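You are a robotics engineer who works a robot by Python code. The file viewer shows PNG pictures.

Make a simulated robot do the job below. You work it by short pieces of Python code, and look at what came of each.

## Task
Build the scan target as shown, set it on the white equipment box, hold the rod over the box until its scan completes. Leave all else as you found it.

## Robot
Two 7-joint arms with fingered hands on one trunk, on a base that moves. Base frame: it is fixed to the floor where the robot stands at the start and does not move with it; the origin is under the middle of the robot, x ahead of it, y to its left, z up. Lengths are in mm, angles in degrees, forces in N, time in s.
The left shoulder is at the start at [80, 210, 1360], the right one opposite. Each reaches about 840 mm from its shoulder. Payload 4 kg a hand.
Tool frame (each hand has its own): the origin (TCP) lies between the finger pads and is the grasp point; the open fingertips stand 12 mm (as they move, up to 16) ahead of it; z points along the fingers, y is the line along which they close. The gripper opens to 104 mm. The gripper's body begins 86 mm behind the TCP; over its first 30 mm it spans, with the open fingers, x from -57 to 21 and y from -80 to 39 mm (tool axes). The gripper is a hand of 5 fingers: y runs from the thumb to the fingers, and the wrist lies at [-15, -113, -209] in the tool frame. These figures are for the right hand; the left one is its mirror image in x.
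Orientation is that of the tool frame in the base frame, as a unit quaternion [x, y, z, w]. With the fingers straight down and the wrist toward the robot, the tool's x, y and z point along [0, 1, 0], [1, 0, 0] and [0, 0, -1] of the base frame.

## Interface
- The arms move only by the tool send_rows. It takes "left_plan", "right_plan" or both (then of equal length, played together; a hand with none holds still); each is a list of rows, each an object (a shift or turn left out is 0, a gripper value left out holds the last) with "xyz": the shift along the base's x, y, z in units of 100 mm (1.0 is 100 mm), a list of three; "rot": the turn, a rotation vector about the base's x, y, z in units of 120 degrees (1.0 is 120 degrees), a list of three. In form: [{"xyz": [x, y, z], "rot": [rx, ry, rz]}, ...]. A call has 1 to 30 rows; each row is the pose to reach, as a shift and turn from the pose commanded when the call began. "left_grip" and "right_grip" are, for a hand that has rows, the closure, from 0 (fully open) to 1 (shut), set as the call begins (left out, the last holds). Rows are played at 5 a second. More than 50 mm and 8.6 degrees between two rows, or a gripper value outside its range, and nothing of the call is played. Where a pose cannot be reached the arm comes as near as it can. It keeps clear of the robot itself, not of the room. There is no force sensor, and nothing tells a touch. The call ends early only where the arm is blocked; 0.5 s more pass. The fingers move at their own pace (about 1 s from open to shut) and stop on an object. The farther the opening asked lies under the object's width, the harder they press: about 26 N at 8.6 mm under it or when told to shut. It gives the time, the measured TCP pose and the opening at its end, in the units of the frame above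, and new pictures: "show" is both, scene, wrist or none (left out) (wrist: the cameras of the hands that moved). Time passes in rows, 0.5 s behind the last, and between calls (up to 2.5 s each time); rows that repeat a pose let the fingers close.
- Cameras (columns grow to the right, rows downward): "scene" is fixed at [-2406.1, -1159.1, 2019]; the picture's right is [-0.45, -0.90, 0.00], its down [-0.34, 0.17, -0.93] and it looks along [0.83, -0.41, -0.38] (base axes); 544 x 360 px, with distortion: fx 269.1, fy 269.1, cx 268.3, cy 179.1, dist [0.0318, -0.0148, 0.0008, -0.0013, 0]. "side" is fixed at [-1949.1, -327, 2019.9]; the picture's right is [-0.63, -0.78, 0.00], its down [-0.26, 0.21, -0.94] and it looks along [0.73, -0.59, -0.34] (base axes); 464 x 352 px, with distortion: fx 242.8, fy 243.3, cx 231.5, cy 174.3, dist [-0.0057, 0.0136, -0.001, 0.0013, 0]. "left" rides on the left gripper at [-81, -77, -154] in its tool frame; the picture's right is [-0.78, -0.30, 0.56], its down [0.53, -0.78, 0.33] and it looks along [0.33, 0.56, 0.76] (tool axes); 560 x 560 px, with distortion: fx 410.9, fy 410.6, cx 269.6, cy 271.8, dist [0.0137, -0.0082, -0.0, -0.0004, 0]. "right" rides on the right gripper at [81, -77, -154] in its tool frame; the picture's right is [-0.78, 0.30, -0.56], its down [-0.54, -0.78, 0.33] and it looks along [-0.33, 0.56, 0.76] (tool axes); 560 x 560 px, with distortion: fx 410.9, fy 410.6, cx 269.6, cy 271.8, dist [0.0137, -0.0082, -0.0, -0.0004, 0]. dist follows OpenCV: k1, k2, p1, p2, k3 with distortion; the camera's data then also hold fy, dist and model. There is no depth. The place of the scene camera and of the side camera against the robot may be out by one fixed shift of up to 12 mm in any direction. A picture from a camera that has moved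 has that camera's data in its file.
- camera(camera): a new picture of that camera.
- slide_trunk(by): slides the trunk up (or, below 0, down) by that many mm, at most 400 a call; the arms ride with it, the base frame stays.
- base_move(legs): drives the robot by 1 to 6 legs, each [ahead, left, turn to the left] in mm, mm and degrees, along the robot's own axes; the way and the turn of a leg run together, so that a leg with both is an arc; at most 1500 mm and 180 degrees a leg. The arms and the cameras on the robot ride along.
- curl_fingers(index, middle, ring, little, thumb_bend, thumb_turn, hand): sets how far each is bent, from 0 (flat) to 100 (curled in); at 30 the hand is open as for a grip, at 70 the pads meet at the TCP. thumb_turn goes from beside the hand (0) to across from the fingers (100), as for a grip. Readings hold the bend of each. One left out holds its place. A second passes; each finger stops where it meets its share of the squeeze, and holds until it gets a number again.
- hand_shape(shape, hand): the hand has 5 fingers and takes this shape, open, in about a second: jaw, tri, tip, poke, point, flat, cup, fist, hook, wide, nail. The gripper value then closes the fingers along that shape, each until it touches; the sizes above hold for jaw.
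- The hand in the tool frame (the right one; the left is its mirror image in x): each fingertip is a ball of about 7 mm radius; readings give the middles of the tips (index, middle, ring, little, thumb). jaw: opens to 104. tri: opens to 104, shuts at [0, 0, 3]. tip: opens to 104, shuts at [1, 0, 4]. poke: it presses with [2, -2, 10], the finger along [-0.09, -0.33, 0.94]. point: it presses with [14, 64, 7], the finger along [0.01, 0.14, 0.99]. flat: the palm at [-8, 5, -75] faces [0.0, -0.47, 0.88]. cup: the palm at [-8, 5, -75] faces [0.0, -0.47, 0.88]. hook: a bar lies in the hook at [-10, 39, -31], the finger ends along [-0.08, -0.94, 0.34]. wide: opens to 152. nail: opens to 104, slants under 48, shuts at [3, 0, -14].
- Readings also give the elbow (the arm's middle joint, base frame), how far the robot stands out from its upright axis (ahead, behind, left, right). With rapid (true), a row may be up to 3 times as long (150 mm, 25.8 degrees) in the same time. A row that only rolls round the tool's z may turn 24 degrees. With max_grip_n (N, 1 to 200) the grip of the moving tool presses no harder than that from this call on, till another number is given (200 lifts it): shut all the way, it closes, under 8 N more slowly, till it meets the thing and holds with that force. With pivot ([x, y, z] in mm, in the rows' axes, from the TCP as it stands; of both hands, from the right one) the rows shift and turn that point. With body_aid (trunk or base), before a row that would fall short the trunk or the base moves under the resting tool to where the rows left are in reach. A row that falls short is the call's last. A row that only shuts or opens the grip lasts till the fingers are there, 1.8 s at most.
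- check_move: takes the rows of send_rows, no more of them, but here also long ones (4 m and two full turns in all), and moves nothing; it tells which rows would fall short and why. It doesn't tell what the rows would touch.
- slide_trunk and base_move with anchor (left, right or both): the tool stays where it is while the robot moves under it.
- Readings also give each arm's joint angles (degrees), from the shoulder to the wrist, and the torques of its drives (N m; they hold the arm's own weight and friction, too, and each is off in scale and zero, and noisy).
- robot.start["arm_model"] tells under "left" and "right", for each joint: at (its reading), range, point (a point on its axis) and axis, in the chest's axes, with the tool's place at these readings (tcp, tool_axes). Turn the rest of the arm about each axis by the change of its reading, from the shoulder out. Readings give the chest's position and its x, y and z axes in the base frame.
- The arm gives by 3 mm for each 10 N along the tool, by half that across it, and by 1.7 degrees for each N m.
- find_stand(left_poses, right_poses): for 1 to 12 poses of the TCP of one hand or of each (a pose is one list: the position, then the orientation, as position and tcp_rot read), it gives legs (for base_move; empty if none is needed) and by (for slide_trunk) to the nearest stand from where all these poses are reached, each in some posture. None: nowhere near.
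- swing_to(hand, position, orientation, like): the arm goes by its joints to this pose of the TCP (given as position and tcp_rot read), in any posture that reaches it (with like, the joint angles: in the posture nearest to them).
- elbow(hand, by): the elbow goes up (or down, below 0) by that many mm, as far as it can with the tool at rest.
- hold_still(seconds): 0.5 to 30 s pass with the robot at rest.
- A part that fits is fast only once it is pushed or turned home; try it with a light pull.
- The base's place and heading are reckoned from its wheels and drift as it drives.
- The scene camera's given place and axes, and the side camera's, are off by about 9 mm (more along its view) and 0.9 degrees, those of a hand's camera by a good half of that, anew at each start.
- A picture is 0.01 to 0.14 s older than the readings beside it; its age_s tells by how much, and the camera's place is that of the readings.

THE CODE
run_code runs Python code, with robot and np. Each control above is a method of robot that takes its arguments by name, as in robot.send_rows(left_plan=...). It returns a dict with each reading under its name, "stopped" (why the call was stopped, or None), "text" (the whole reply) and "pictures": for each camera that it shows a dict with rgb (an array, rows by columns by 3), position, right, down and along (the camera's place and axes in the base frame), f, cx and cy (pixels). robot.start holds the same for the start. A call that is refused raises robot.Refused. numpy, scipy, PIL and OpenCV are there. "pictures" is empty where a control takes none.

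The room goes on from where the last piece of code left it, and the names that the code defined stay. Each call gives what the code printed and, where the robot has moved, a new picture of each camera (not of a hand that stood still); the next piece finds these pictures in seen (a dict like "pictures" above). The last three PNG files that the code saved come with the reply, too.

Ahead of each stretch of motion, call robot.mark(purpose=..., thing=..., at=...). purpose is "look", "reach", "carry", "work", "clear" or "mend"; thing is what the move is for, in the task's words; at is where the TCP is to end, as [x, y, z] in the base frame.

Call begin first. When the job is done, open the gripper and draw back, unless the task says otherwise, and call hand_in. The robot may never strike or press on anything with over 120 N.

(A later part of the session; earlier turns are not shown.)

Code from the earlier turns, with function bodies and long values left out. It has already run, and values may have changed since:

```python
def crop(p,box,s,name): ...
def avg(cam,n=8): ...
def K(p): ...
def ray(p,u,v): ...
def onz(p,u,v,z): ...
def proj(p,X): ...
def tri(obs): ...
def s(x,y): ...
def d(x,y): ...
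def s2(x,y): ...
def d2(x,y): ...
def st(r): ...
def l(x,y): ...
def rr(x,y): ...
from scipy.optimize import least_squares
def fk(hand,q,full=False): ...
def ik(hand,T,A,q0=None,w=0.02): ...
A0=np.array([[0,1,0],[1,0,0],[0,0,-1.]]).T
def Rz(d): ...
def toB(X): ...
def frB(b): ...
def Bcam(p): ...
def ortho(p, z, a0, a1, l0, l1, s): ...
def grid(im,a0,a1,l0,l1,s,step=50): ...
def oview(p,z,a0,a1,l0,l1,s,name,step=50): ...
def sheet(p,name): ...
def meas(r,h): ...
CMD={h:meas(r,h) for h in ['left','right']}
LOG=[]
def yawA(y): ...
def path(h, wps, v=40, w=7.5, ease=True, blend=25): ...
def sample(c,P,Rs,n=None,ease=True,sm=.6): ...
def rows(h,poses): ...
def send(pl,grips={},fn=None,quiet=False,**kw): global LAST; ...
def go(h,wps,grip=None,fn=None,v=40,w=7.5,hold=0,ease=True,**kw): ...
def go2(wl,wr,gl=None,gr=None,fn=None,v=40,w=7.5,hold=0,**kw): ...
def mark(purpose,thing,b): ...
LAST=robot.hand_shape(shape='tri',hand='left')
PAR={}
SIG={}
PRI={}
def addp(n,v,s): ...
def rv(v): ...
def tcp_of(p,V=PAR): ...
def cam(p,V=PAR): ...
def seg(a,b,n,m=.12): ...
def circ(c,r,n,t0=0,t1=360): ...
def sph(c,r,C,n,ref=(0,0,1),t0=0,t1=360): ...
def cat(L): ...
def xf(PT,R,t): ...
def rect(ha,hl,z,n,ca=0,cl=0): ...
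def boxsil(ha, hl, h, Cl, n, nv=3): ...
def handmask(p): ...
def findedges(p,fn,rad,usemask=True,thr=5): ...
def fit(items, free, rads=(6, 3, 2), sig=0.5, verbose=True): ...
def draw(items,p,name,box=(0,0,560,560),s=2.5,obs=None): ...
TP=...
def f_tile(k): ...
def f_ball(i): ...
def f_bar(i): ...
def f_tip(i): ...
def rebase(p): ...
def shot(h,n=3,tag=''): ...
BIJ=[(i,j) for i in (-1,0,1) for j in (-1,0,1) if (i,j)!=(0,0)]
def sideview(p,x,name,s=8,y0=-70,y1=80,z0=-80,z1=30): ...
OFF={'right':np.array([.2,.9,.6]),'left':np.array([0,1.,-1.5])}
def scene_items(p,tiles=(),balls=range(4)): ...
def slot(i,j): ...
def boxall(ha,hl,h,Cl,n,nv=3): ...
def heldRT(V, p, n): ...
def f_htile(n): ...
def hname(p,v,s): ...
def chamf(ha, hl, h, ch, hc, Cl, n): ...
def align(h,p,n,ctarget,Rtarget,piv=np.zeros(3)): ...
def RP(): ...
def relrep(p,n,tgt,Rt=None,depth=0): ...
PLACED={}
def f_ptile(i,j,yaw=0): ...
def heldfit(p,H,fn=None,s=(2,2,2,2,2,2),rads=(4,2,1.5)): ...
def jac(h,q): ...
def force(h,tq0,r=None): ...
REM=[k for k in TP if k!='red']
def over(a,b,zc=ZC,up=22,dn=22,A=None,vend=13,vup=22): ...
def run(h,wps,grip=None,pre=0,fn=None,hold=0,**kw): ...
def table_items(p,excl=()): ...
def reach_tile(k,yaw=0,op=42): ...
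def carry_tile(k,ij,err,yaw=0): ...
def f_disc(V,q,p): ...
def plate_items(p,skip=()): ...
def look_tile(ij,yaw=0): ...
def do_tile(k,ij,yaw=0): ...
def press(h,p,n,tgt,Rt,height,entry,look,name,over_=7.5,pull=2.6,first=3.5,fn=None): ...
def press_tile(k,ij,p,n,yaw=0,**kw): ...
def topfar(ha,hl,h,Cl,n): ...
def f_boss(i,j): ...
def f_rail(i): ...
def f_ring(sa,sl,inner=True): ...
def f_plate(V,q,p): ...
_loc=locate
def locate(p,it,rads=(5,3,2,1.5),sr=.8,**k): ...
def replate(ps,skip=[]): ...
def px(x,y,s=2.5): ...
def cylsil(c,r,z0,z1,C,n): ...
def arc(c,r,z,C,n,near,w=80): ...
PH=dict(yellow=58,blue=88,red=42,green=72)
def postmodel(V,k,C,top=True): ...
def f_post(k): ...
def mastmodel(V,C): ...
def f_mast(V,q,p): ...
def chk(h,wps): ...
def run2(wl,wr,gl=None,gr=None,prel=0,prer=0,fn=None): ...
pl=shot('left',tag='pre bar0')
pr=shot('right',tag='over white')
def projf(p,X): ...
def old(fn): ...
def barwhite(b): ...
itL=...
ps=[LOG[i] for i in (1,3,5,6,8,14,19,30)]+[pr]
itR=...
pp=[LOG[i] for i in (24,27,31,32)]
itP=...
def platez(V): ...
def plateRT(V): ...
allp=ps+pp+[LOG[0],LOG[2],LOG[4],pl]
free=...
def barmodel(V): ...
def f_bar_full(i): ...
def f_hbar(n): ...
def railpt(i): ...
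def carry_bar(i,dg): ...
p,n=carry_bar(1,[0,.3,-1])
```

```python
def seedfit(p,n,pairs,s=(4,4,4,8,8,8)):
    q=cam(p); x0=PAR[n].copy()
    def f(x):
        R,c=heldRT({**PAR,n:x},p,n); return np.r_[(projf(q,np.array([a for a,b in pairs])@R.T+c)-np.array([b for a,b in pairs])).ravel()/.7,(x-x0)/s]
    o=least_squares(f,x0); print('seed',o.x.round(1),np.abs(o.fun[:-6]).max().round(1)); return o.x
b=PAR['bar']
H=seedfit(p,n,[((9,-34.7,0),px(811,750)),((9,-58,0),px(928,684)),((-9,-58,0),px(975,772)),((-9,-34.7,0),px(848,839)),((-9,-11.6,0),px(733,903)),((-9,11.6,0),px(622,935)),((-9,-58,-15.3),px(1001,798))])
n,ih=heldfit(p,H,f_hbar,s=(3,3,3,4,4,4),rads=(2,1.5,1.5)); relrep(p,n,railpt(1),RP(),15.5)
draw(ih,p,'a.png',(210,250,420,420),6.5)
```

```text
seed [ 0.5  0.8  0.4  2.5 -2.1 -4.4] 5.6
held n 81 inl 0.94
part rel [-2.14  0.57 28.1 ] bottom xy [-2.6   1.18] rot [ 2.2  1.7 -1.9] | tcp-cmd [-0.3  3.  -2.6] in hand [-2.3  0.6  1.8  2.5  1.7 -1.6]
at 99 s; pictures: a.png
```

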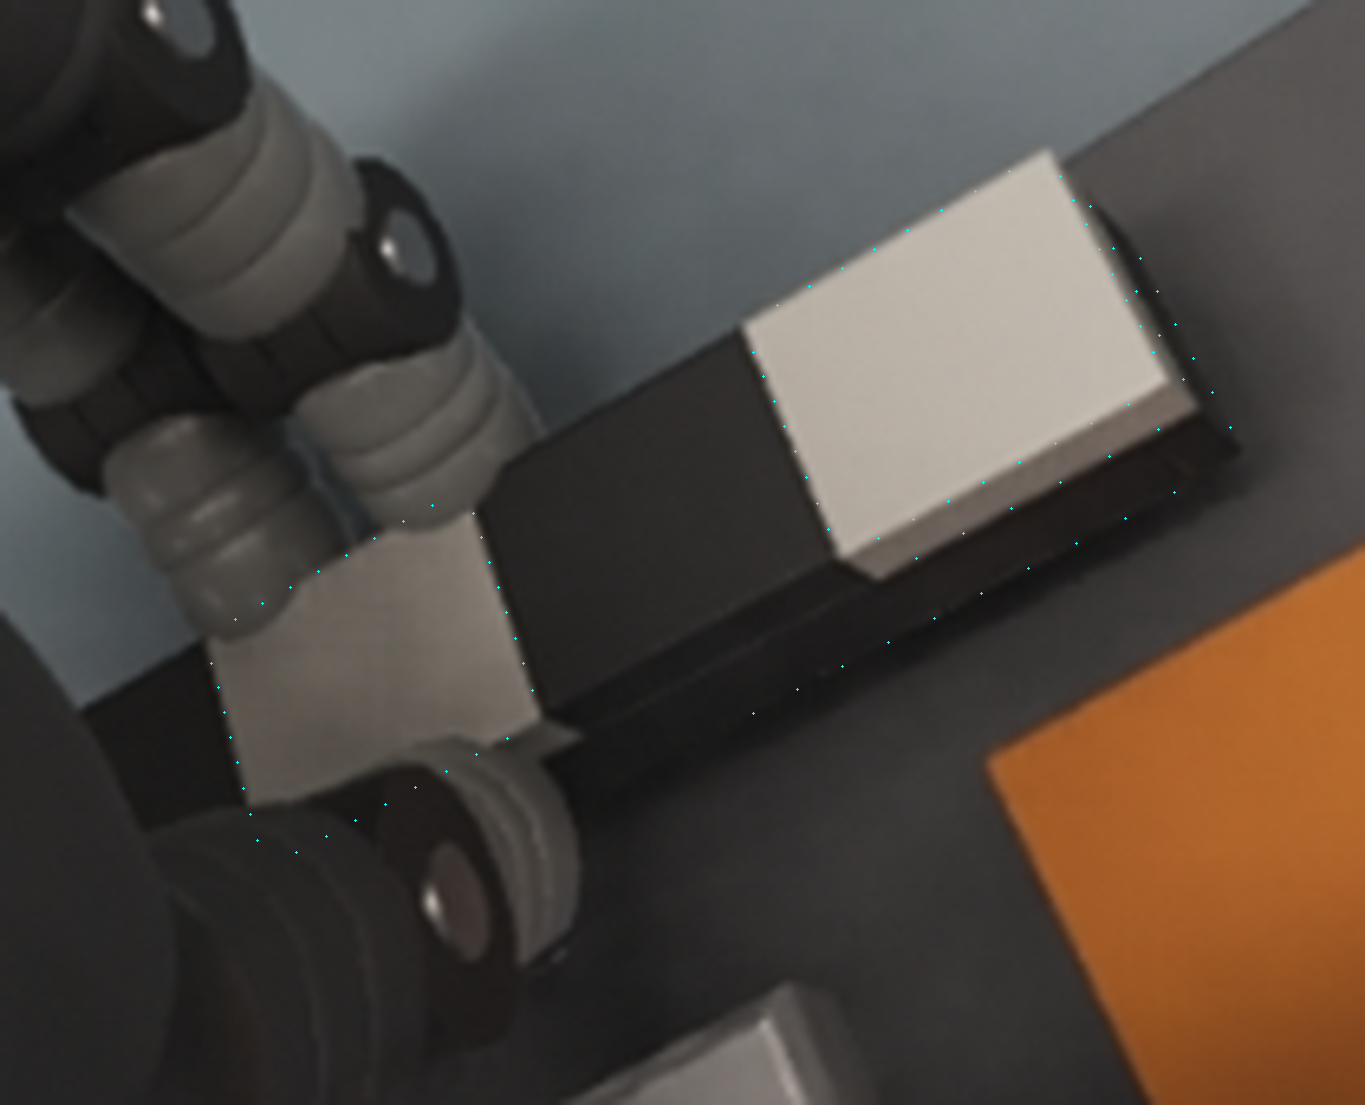

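```python
def look_bar(i):
    def look(H):
        p=shot('left',2); it=plate_items(p,[('bar',i)]); locate(p,it); n,ih=heldfit(p,H,f_hbar,s=(3,3,3,3,3,3),rads=(4,3,2,1.5)); relrep(p,n,railpt(i),RP(),15.5); look.d=(it+ih,p); return p,n
    return look
def press_bar(i,p,n,**kw):
    lk=look_bar(i); p,n,ok=press('left',p,n,railpt(i),RP(),14.8,10.5,lk,'scale bar',**kw)
    draw(*lk.d,'b.png',(150,200,500,480),3.5)
    if ok: PLACED[('bar',i)]='bar'
    return p,n,ok
p,n,ok=press_bar(1,p,n,over_=8,pull=2.4); print(ok)
```

```text
F [-3.  -0.4 -1.2]
loc n 189 inl 0.96 med 0.15 [-1.02  1.39 -0.77 -0.05  0.23 -0.04] T [ 84.3  -7.8 878.2]
held n 76 inl 0.96
part rel [-0.76 -0.22 20.1 ] bottom xy [-0.54 -0.3 ] rot [-0.3 -0.8  0.2] | tcp-cmd [-0.8  3.9 -0.8] in hand [-2.7 -0.5  1.8  1.8  0.6 -1.6]
F press [  0.4  -1.9 -16. ]
loc n 188 inl 0.94 med 0.17 [-0.38  0.78  0.89 -0.04  0.18 -0.09] T [ 84.7  -8.6 872.2]
held n 82 inl 0.94
part rel [ 0.04  0.03 15.32] bottom xy [0.09 0.15] rot [ 0.4 -0.2  0.3] | tcp-cmd [-0.4  3.1  5.3] in hand [-2.2  0.4  3.1  2.7  1.5 -1.3]
F pull [-4.4  0.5  1.7]
loc n 194 inl 0.94 med 0.18 [-0.34  1.81  1.78 -0.    0.18 -0.09] T [ 84.3  -8.6 873.7]
held n 82 inl 0.96
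part rel [ 0.02  0.02 15.34] bottom xy [0.06 0.11] rot [ 0.3 -0.1  0.2] | tcp-cmd [-0.8  3.1 -2.8] in hand [-1.9  0.5  1.6  2.5  1.1 -1.4]
dz after pull 0.54 rise 0.02 hand rise 1.53 of 2.4
False
at 103 s; pictures: scene, left, side, b.png
```

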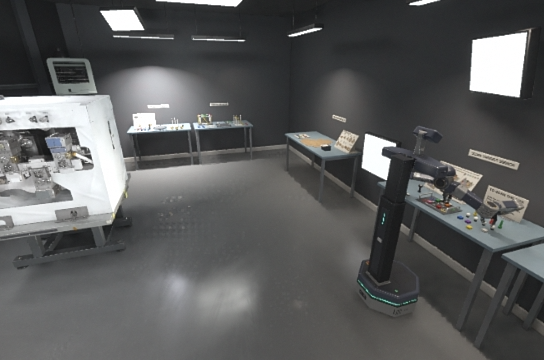

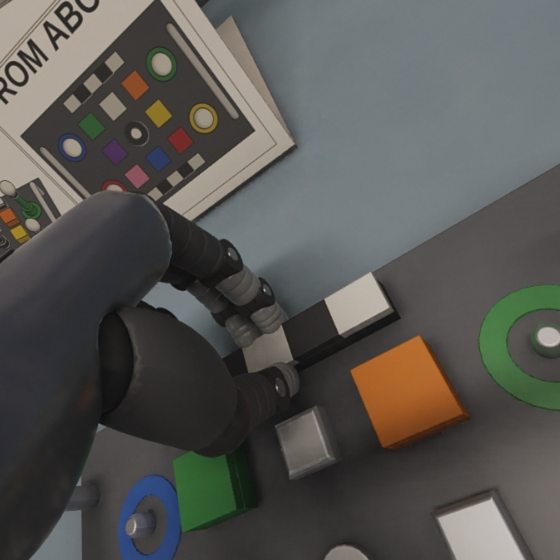

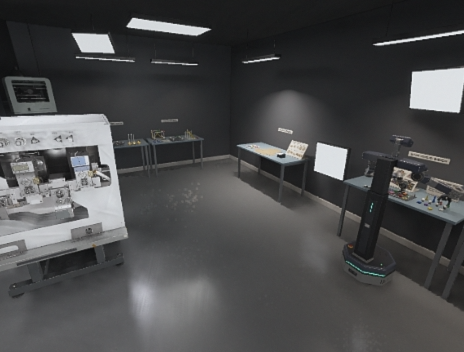

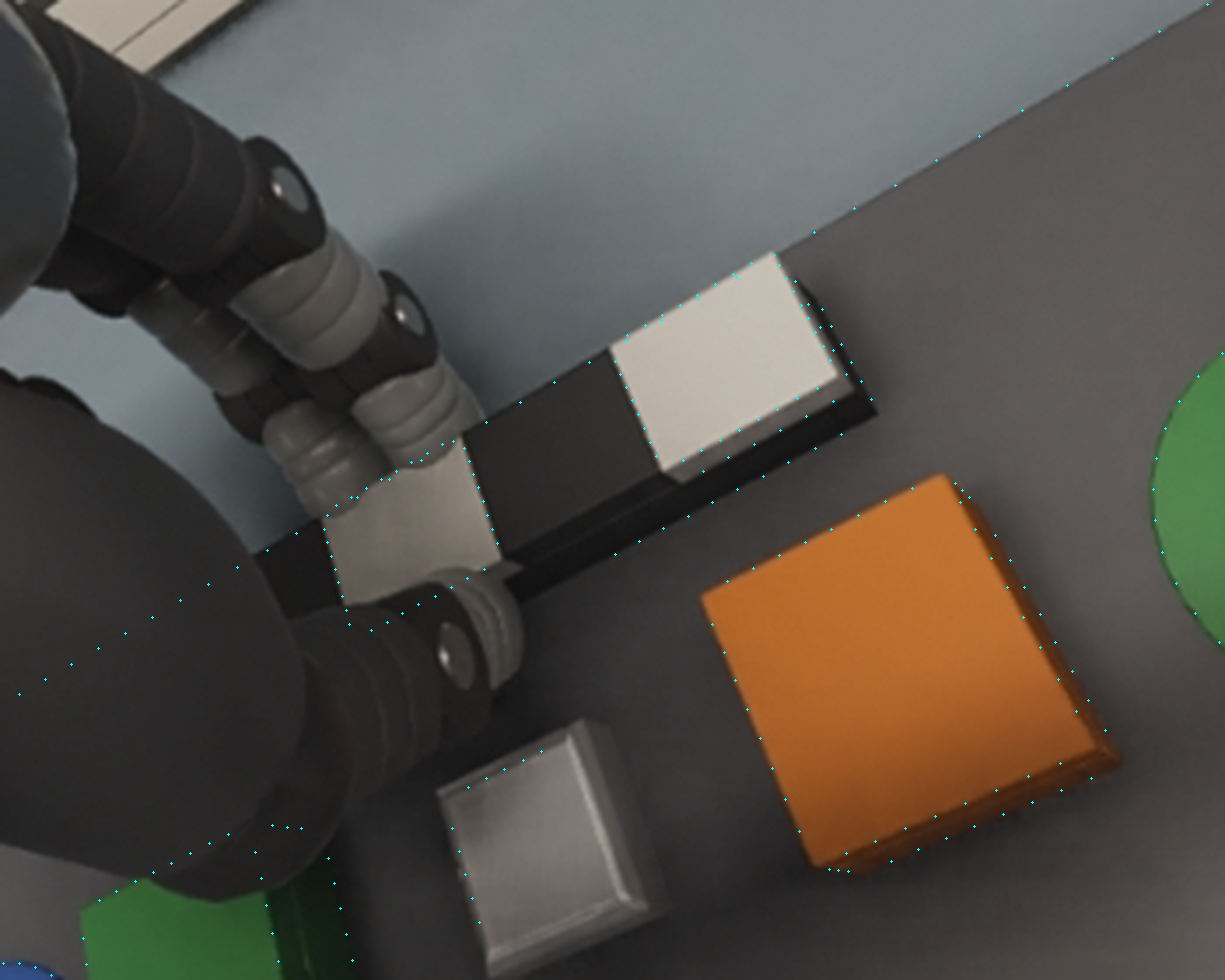

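```python
tq0=np.array(LAST['left_joint torques'])
go('left',[(CMD['left'][0]+[0,0,1.5],None,3)],quiet=True); print(force('left',tq0))
p,n=look_bar(1)(PAR[n])
```

```text
[-0.3  0.8  3. ]
loc n 191 inl 0.93 med 0.16 [-0.33  1.76  1.8  -0.03  0.14 -0.12] T [ 84.3  -9.  873.9]
held n 80 inl 0.99
part rel [-0.02  0.02 15.42] bottom xy [0.03 0.11] rot [ 0.4 -0.2  0.3] | tcp-cmd [-0.8  2.7 -4.1] in hand [-1.9  0.9  1.5  2.5  1.1 -1.3]
at 103 s; pictures: scene, side
```

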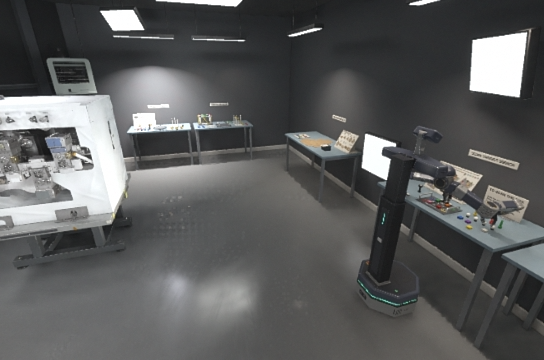

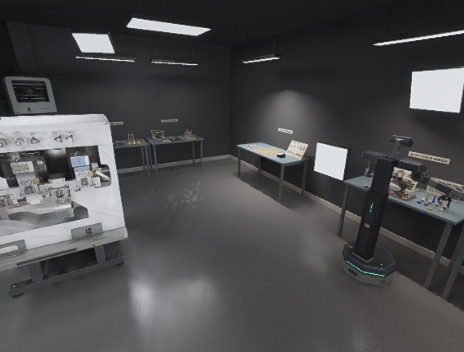

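```python
PLACED[('bar',1)]='bar'
def f_pbar(i):
    def f(V,q,p):
        R,c=plateRT(V); return xf(barwhite(V['bar']),R,c+R@np.array([87.*i,0,15.3]))
    return f
_pi2=plate_items
def plate_items(p,skip=()): return _pi2(p,skip)+[(p,f_pbar(i)) for i in (-1,1) if ('bar',i) in PLACED and ('bar',i) not in skip]
OFF['left']=np.array([-.2,2.2,-2.2])
b=PAR['bar1']; g=np.array([b[0]+1,b[1],864.3])-OFF['left']
mark('reach','scale bar',g)
run('left',over(CMD['left'][0],g,zc=950,A=yawA(-.5),dn=30),grip=1-29/104,pre=2)
p=shot('left',tag='pre bar1'); it=[(p,f_bar_full(1)),(p,f_mast)]+scene_items(p,[],[]); locate(p,it,sr=.2)
err=tcp_of(p)[0]-(g+OFF['left']); print(err); draw(it,p,'b.png')
if abs(err).max()<3.5: p,n=carry_bar(-1,-np.where(abs(err)>1,err,0))
```

```text
left at [-101.   281.4  866.1] err [-1.2  1.2 -0.4] rot err [-0.11 -0.01  0.15] open 27.9
loc n 174 inl 0.95 med 0.17 [-0.37 -0.47 -0.06  0.06  0.05  0.11] T [-100.2  282.6  863.7]
[-0.16  0.26 -0.61]
left at [-101.3  281.5  866.2] err [-1.4  1.4 -0.3] rot err [0.   0.   0.15] open 11.5
left at [-93.5  -8.8 888. ] err [-2.4  1.6 -0.8] rot err [0.   0.   0.26] open 10.7
loc n 375 inl 0.94 med 0.18 [-0.6   2.44  0.31 -0.06  0.27 -0.05] T [-92.4  -6.2 887. ]
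held n 84 inl 0.99
part rel [-1.7   1.22 30.21] bottom xy [-2.45  1.38] rot [0.6 2.8 0.7] | tcp-cmd [-1.2  4.2 -1.8] in hand [-1.   0.   3.1  0.7  2.5  0.8]
at 113 s; pictures: scene, left, side, b.png, a.png
```

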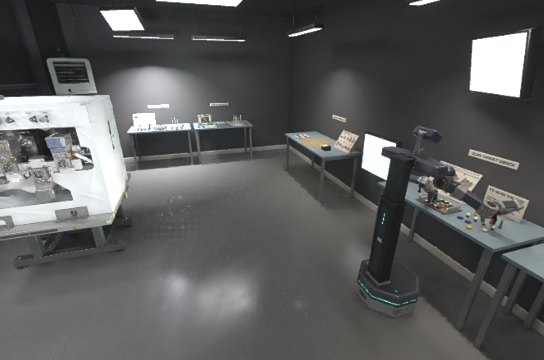

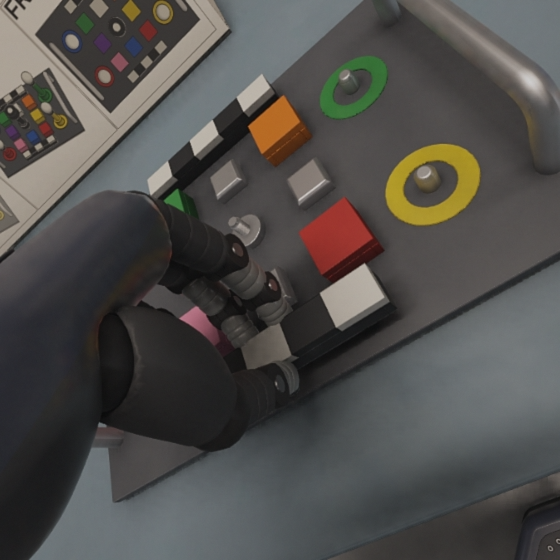

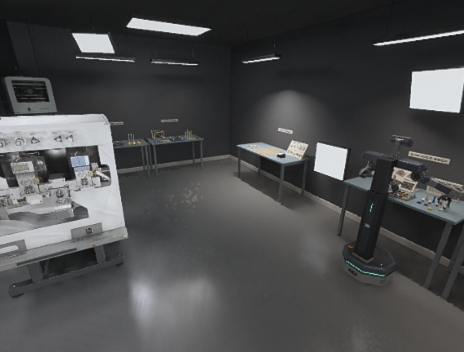

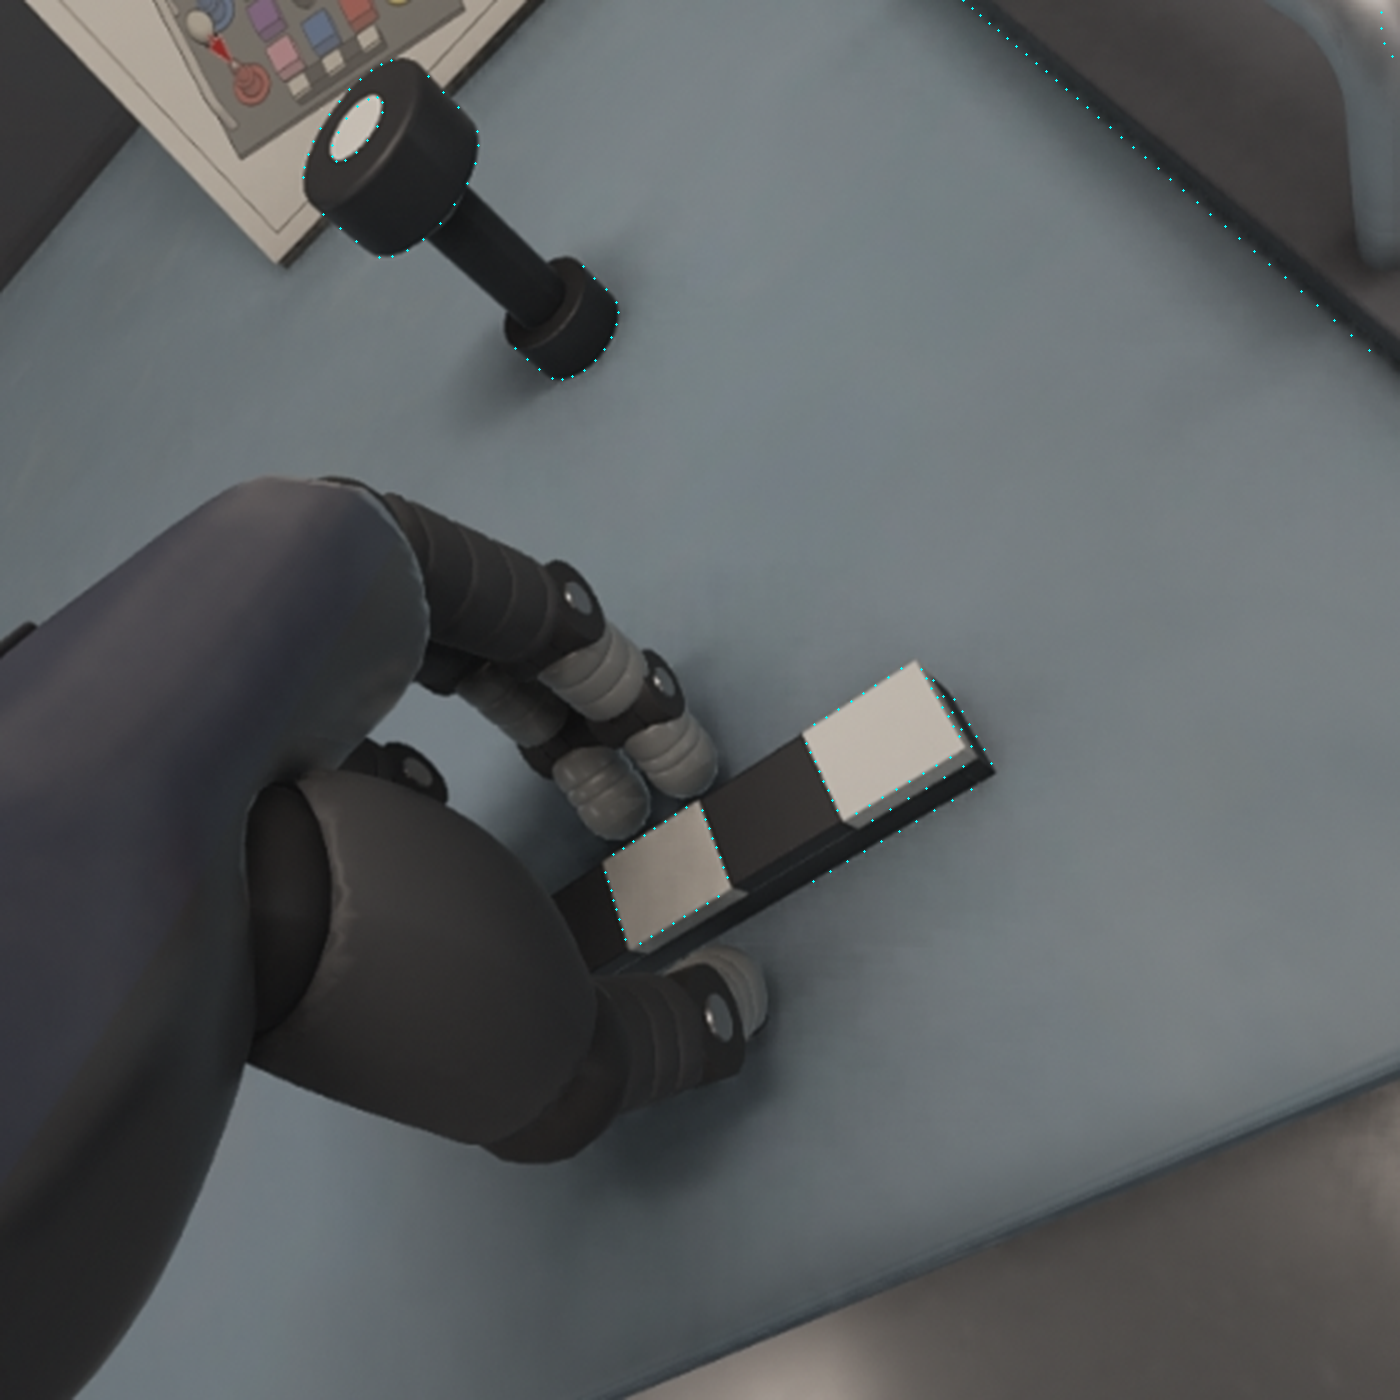

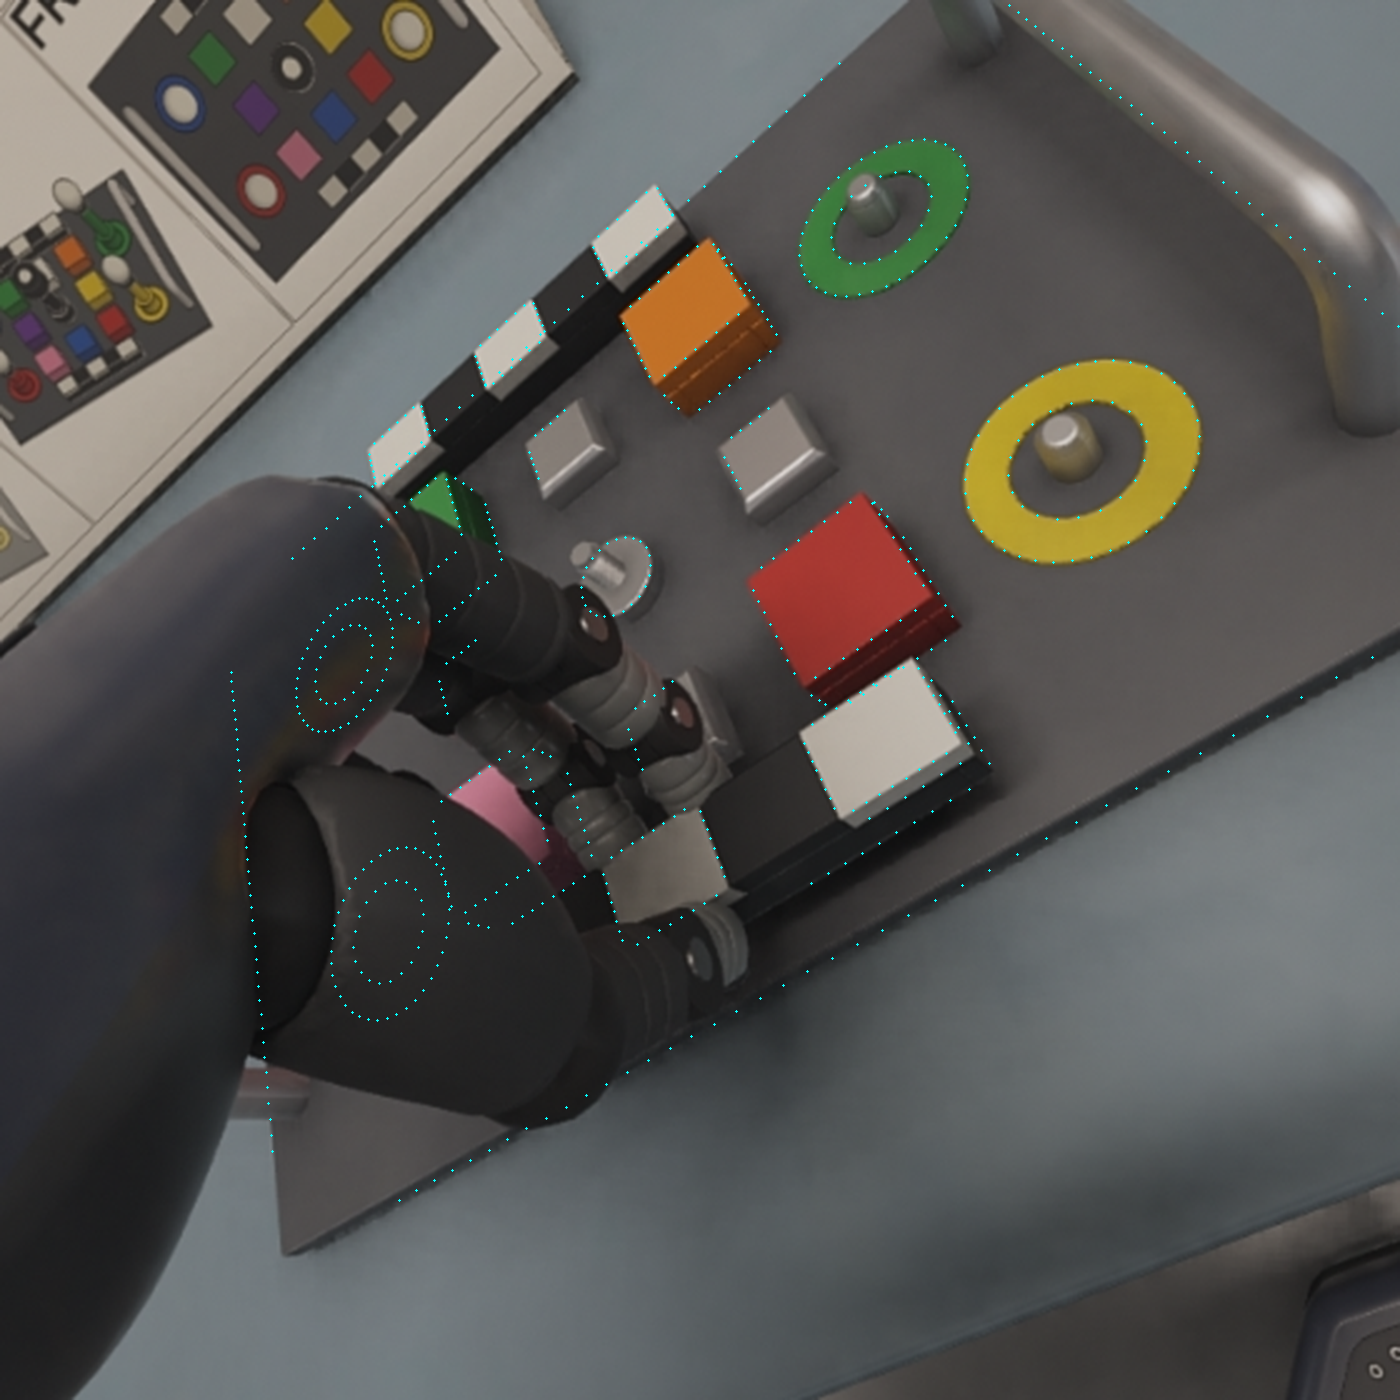

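```python
p,n,ok=press_bar(-1,p,n,over_=8,pull=3.0); print(ok)
```

```text
F [ 0.9 -3.  -0.8]
loc n 386 inl 0.94 med 0.24 [-0.56  0.97  0.5  -0.23  0.49 -0.16] T [-90.8  -8.4 875.8]
held n 84 inl 0.92
part rel [-0.7  -0.81 19.08] bottom xy [-0.34 -0.38] rot [ 1.6 -1.3  0. ] | tcp-cmd [-1.5  3.2 -1.1] in hand [-1.4  0.1  3.2  2.4  1.   0.9]
F press [  4.7  -7.4 -21.3]
loc n 396 inl 0.92 med 0.28 [-1.97  1.13  0.59 -0.23  0.46 -0.04] T [-90.8  -7.7 871.6]
held n 84 inl 0.99
part rel [-0.51 -0.13 16.39] bottom xy [-0.49 -0.1 ] rot [ 0.1 -0.1  0. ] | tcp-cmd [-1.5  3.9  7. ] in hand [-1.2  0.1  4.7  1.2  2.7  0.7]
F pull [ 3.  -3.9  1.5]
loc n 389 inl 0.95 med 0.23 [-1.11  1.22  0.95 -0.21  0.38 -0.09] T [-90.7  -7.9 873.3]
held n 83 inl 0.99
part rel [-0.59 -0.15 16.52] bottom xy [-0.58 -0.11] rot [ 0.2 -0.1 -0. ] | tcp-cmd [-1.4  3.8 -2.5] in hand [-1.4  0.3  3.2  1.   2.1  0.9]
dz after pull 1.72 rise 0.14 hand rise 1.64 of 3.0
False
at 117 s; pictures: scene, left, side, b.png
```

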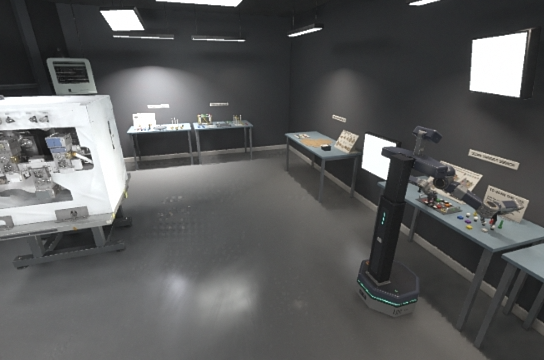

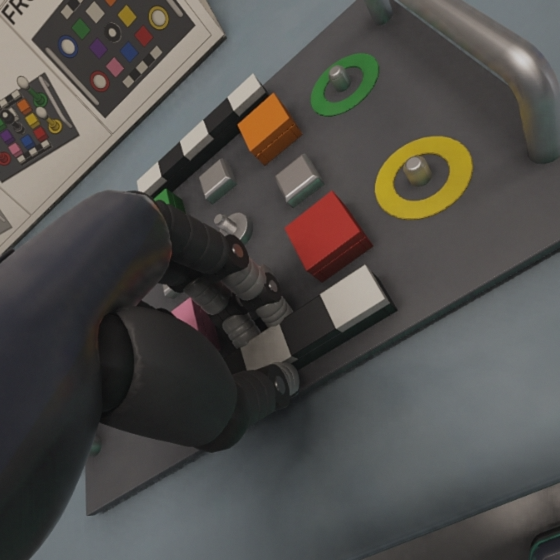

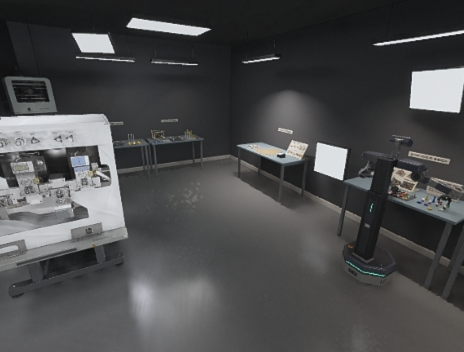

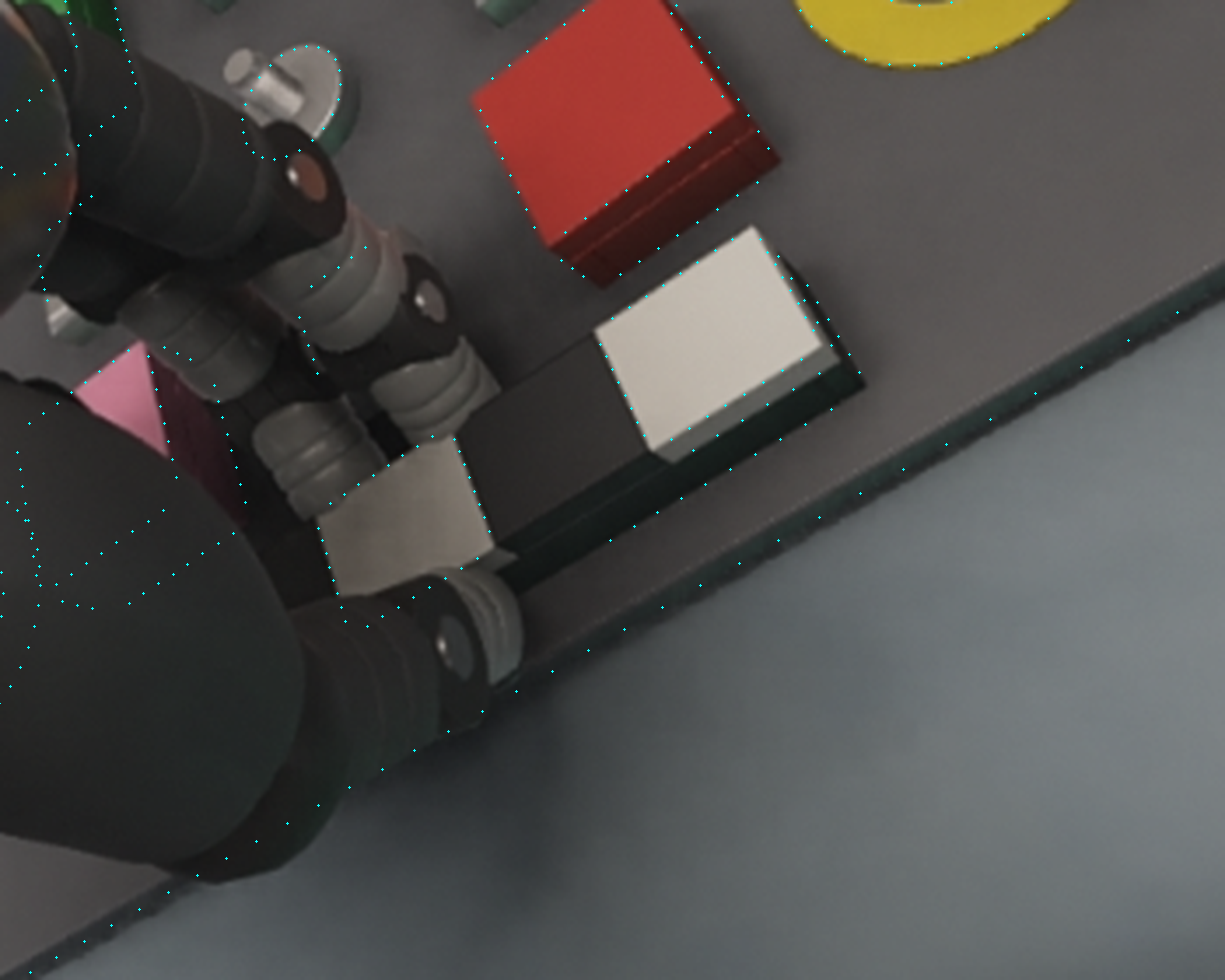

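```python
tq0=np.array(LAST['left_joint torques'])
go('left',[(CMD['left'][0]+[0,0,1.5],None,3)],quiet=True); print(force('left',tq0))
p,n=look_bar(-1)(PAR[n])
it=[(p,f_ring(a,b)) for a in (-1,1) for b in (-1,1)]+[(p,f_disc)]+[(p,f_boss(*ij)) for ij in BIJ if 0 in ij]
locate(p,it,sr=.2); relrep(p,n,railpt(-1),RP(),15.5)
fit([(p,f_ptile(-1,-1)),(p,f_ptile(1,-1))],['ptile'],rads=(2,1.5))
```

```text
[-1.   0.9  3.5]
loc n 390 inl 0.92 med 0.23 [-1.15  1.27  1.03 -0.18  0.39 -0.1 ] T [-90.7  -7.8 873.6]
held n 83 inl 0.98
part rel [-0.59 -0.17 16.56] bottom xy [-0.56 -0.13] rot [ 0.2 -0.1  0. ] | tcp-cmd [-1.4  3.8 -3.6] in hand [-1.4  0.2  2.8  1.   1.9  0.9]
loc n 146 inl 0.99 med 0.19 [-0.49  1.26 -0.35 -0.07  0.03 -0.07] T [-90.1  -7.8 872.3]
part rel [ 0.06 -0.2  15.18] bottom xy [ 0.19 -0.12] rot [ 0.3 -0.5  0. ] | tcp-cmd [-0.8  3.8 -5. ] in hand [-1.4  0.2  2.8  1.   1.9  0.9]
n 106 med 0.26 inl 0.87
   ptile [15.02] +- [0.07]
at 117 s; pictures: scene, side
```

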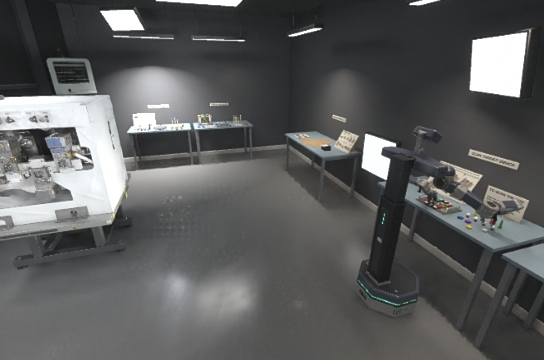

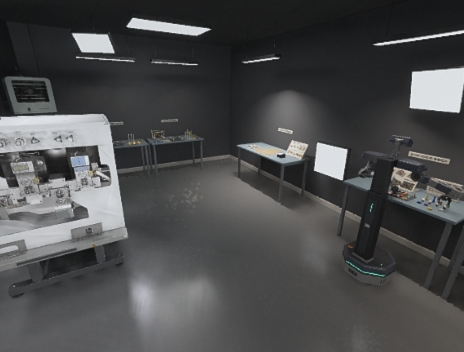

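```python
PLACED[('bar',-1)]='bar'
def f_plate(V,q,p):
    R,c=plateRT(V); d=V['pd']; c=c+[0,0,V['pl2'][0]]; Cl=R.T@(p['position']-c)
    return xf(topfar(d[1],d[0],0,Cl,1.5),R,c)
def f_ptile(i,j,yaw=0):
    def f(V,q,p):
        R,c=plateRT(V); c=c+R@np.array([i*48,j*48,V['ptile'][0]]); return xf(rect(V['tile'][0],V['tile'][0],0,5),R,c)
    return f
addp('pbar',[15.2,87],[1,.5])
def f_pbar(i):
    def f(V,q,p):
        R,c=plateRT(V); b=V['bar']; return xf(cat([rect(b[0],b[3],0,3,0,k*b[4]) for k in (-1,0,1)]),R,c+R@np.array([V['pbar'][1]*i,0,V['pbar'][0]]))
    return f
pp=[p]+[LOG[i] for i in (37,39,42,31,27,15)]
it=[]
for q_ in pp:
    it+=[(q_,f_ring(a,b)) for a in (-1,1) for b in (-1,1)]+[(q_,f_disc),(q_,f_plate)]+[(q_,f_boss(*ij)) for ij in BIJ if 0 in ij]+[(q_,f_ptile(-1,-1))]
    if q_['id']>20: it+=[(q_,f_ptile(1,-1))]
    if q_['id']>35: it+=[(q_,f_ptile(1,1)),(q_,f_ptile(-1,1))]
    if q_['id']>41: it+=[(q_,f_pbar(1))]
    SIG['n%d'%q_['id']]=np.array([1.5,1.5,1.5,.2,.2,.2])
fit(it,['ptile','pbar','pl2','pd','boss','disc']+['n%d'%q_['id'] for q_ in pp],rads=(2,1.5),sig=.3)
def locate(p,it,rads=(5,3,2,1.5),sr=.3,**k): _loc(p,it,rads=rads,sr=sr)
YB=-.55; OFF['right']=np.array([-2.,2.,1.4]); ZG=864.5
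t=PAR['t_white']; U=Rz(YB+90); gr=np.array([t[0],t[1],ZG])+U@np.array([1,0,0])-OFF['right']
c=CMD['left'][0]; gl=np.array([*PAR['mp'],975])-OFF['left']
mark('reach','white tile',gr)
run2.late='right'
r=run2([(c+[0,0,22],None,22),(c+[10,35,85],None),(gl+[-10,-30,8],yawA(0)),(gl,None)],[(gr+[0,0,22],U@A0,25),(gr,None,13)],gl=1-29/104,prel=2)
pl=shot('left',tag='over mast'); p=shot('right',tag='pre white'); it=table_items(p); locate(p,it)
err=tcp_of(p)[0]-(gr+OFF['right']); print('grasp err',err); draw(it,p,'a.png')
```

```text
n 940 med 0.15 inl 0.97
   ptile [15.12] +- [0.05]
   pbar [14.85 87.24] +- [0.15 0.25]
   pl2 [-1.33  8.  ] +- [0.09 2.  ]
   pd [149.86 105.02  98.03  45.03  21.57  12.93] +- [0.08 0.1  0.03 0.02 0.01 0.01]
   boss [48.   48.    8.97  8.31 10.6   7.5 ] +- [0.3  0.3  0.03 0.08 1.   2.  ]
   disc [10.62  4.87] +- [0.02 0.08]
   n47 [-0.54  1.52 -0.33 -0.22  0.12 -0.15] +- [0.11 0.05 0.18 0.04 0.04 0.02]
   n37 [-1.38  1.97  0.04 -0.18  0.16 -0.04] +- [0.04 0.03 0.11 0.03 0.08 0.02]
   n39 [-0.42  0.74  0.93 -0.08  0.09 -0.09] +- [0.03 0.03 0.11 0.04 0.09 0.02]
   n42 [0. 0. 0. 0. 0. 0.] +- [1.5 1.5 1.5 0.2 0.2 0.2]
   n31 [ 0.18 -0.48  0.16  0.03  0.02 -0.05] +- [0.04 0.05 0.1  0.03 0.07 0.01]
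   n27 [ 0.75  0.09  0.38 -0.22 -0.12 -0.04] +- [0.08 0.06 0.15 0.05 0.05 0.02]
   n15 [ 0.17 -1.36 -0.19  0.03  0.01  0.32] +- [0.04 0.05 0.1  0.06 0.07 0.03]
left at [ 57.3 259.2 976.4] err [-1.8  0.2 -0.8] rot err [-0.11 -0.01 -0.01] open 29.2
right at [ -27.  -431.4  862.6] err [-0.7  2.3 -0.5] rot err [0.24 0.1  0.29] open 42.7
loc n 271 inl 0.91 med 0.17 [-0.73  1.06  0.88  0.02  0.06  0.  ] T [ -28.6 -430.3  863.5]
grasp err [-0.27  1.38 -1.02]
at 121 s; pictures: scene, right, left, side, a.png
```

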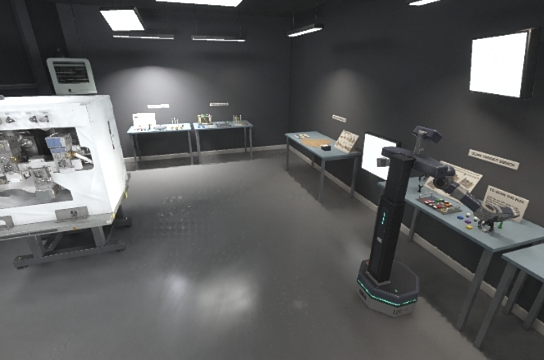

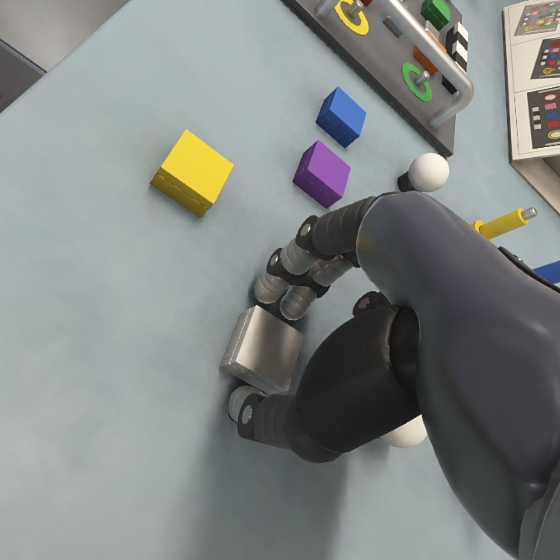

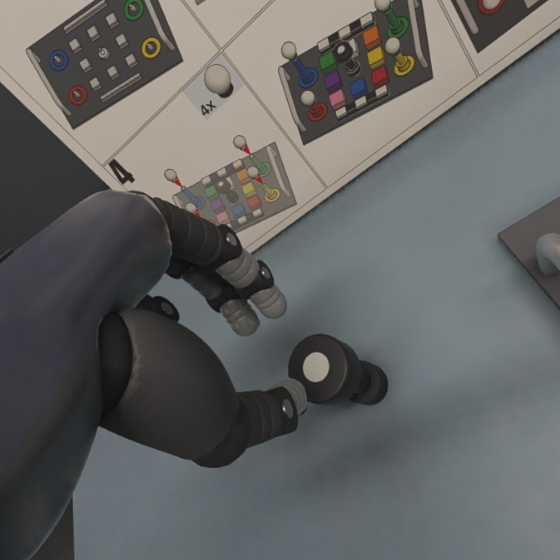

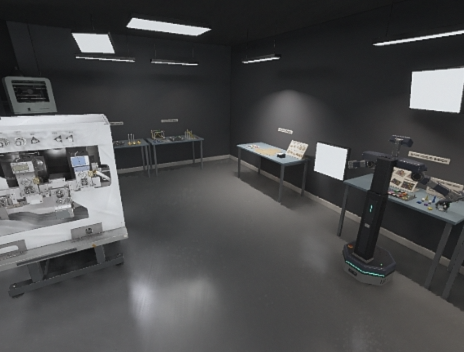

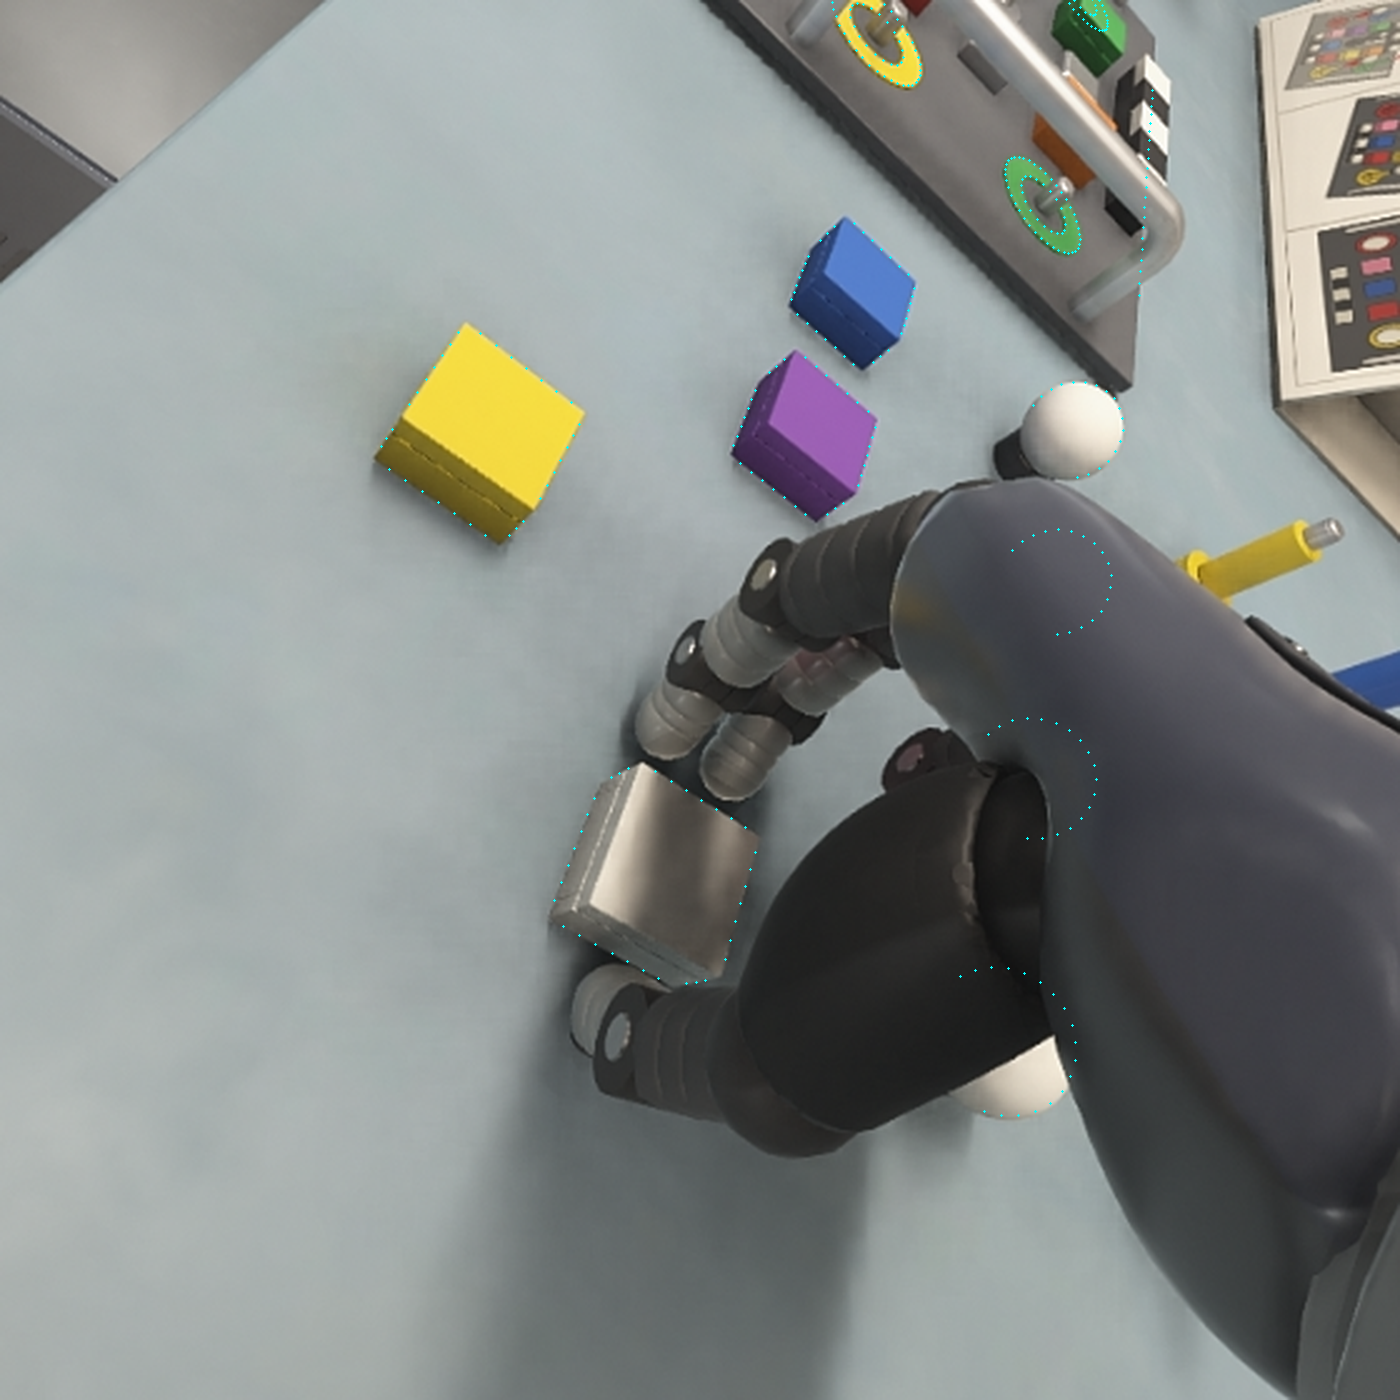

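```python
H0=np.array([-1.5,.5,2.3,0,0,0])
def carry_tile(k,ij,err,yaw=0):
    U=Rz(YB+yaw); g=CMD['right'][0]-np.where(abs(err)>1,err,0)
    go('right',[(g,None)],grip=1.0,fn=200,hold=2,quiet=True)
    REM.remove(k)
    tg=slot(*ij)+[0,0,15.5+13.5]-U@H0[:3]-np.array([-1.2,3,.5])
    mark('carry',k+' tile',tg)
    run('right',over(g,tg,up=30,zc=945))
    p=shot('right',tag='hover '+k); it=plate_items(p,[ij]); locate(p,it); n,ih=heldfit(p,H0,rads=(6,3,2,1.5)); relrep(p,n,slot(*ij),RP()@Rz(yaw),15.5)
    draw(it+ih,p,'a.png',(0,60,440,520),3); return p,n
p,n=carry_tile('white',(1,0),err,90)
```

```text
right at [ 42.5  -9.4 886.4] err [-2.5  0.   0.3] rot err [0.16 0.01 0.29] open 22.5
loc n 266 inl 0.94 med 0.15 [-0.06  1.36 -0.92  0.07  0.11  0.07] T [ 42.3  -6.  886.2]
held n 65 inl 0.94
part rel [-0.71 -0.47 28.64] bottom xy [-0.52 -0.66] rot [-0.7 -0.7 -1.5] | tcp-cmd [-2.8  3.5  0.1] in hand [-2.4 -0.4  2.3 -0.7  1.  -1.5]
at 127 s; pictures: scene, right, side, a.png
```

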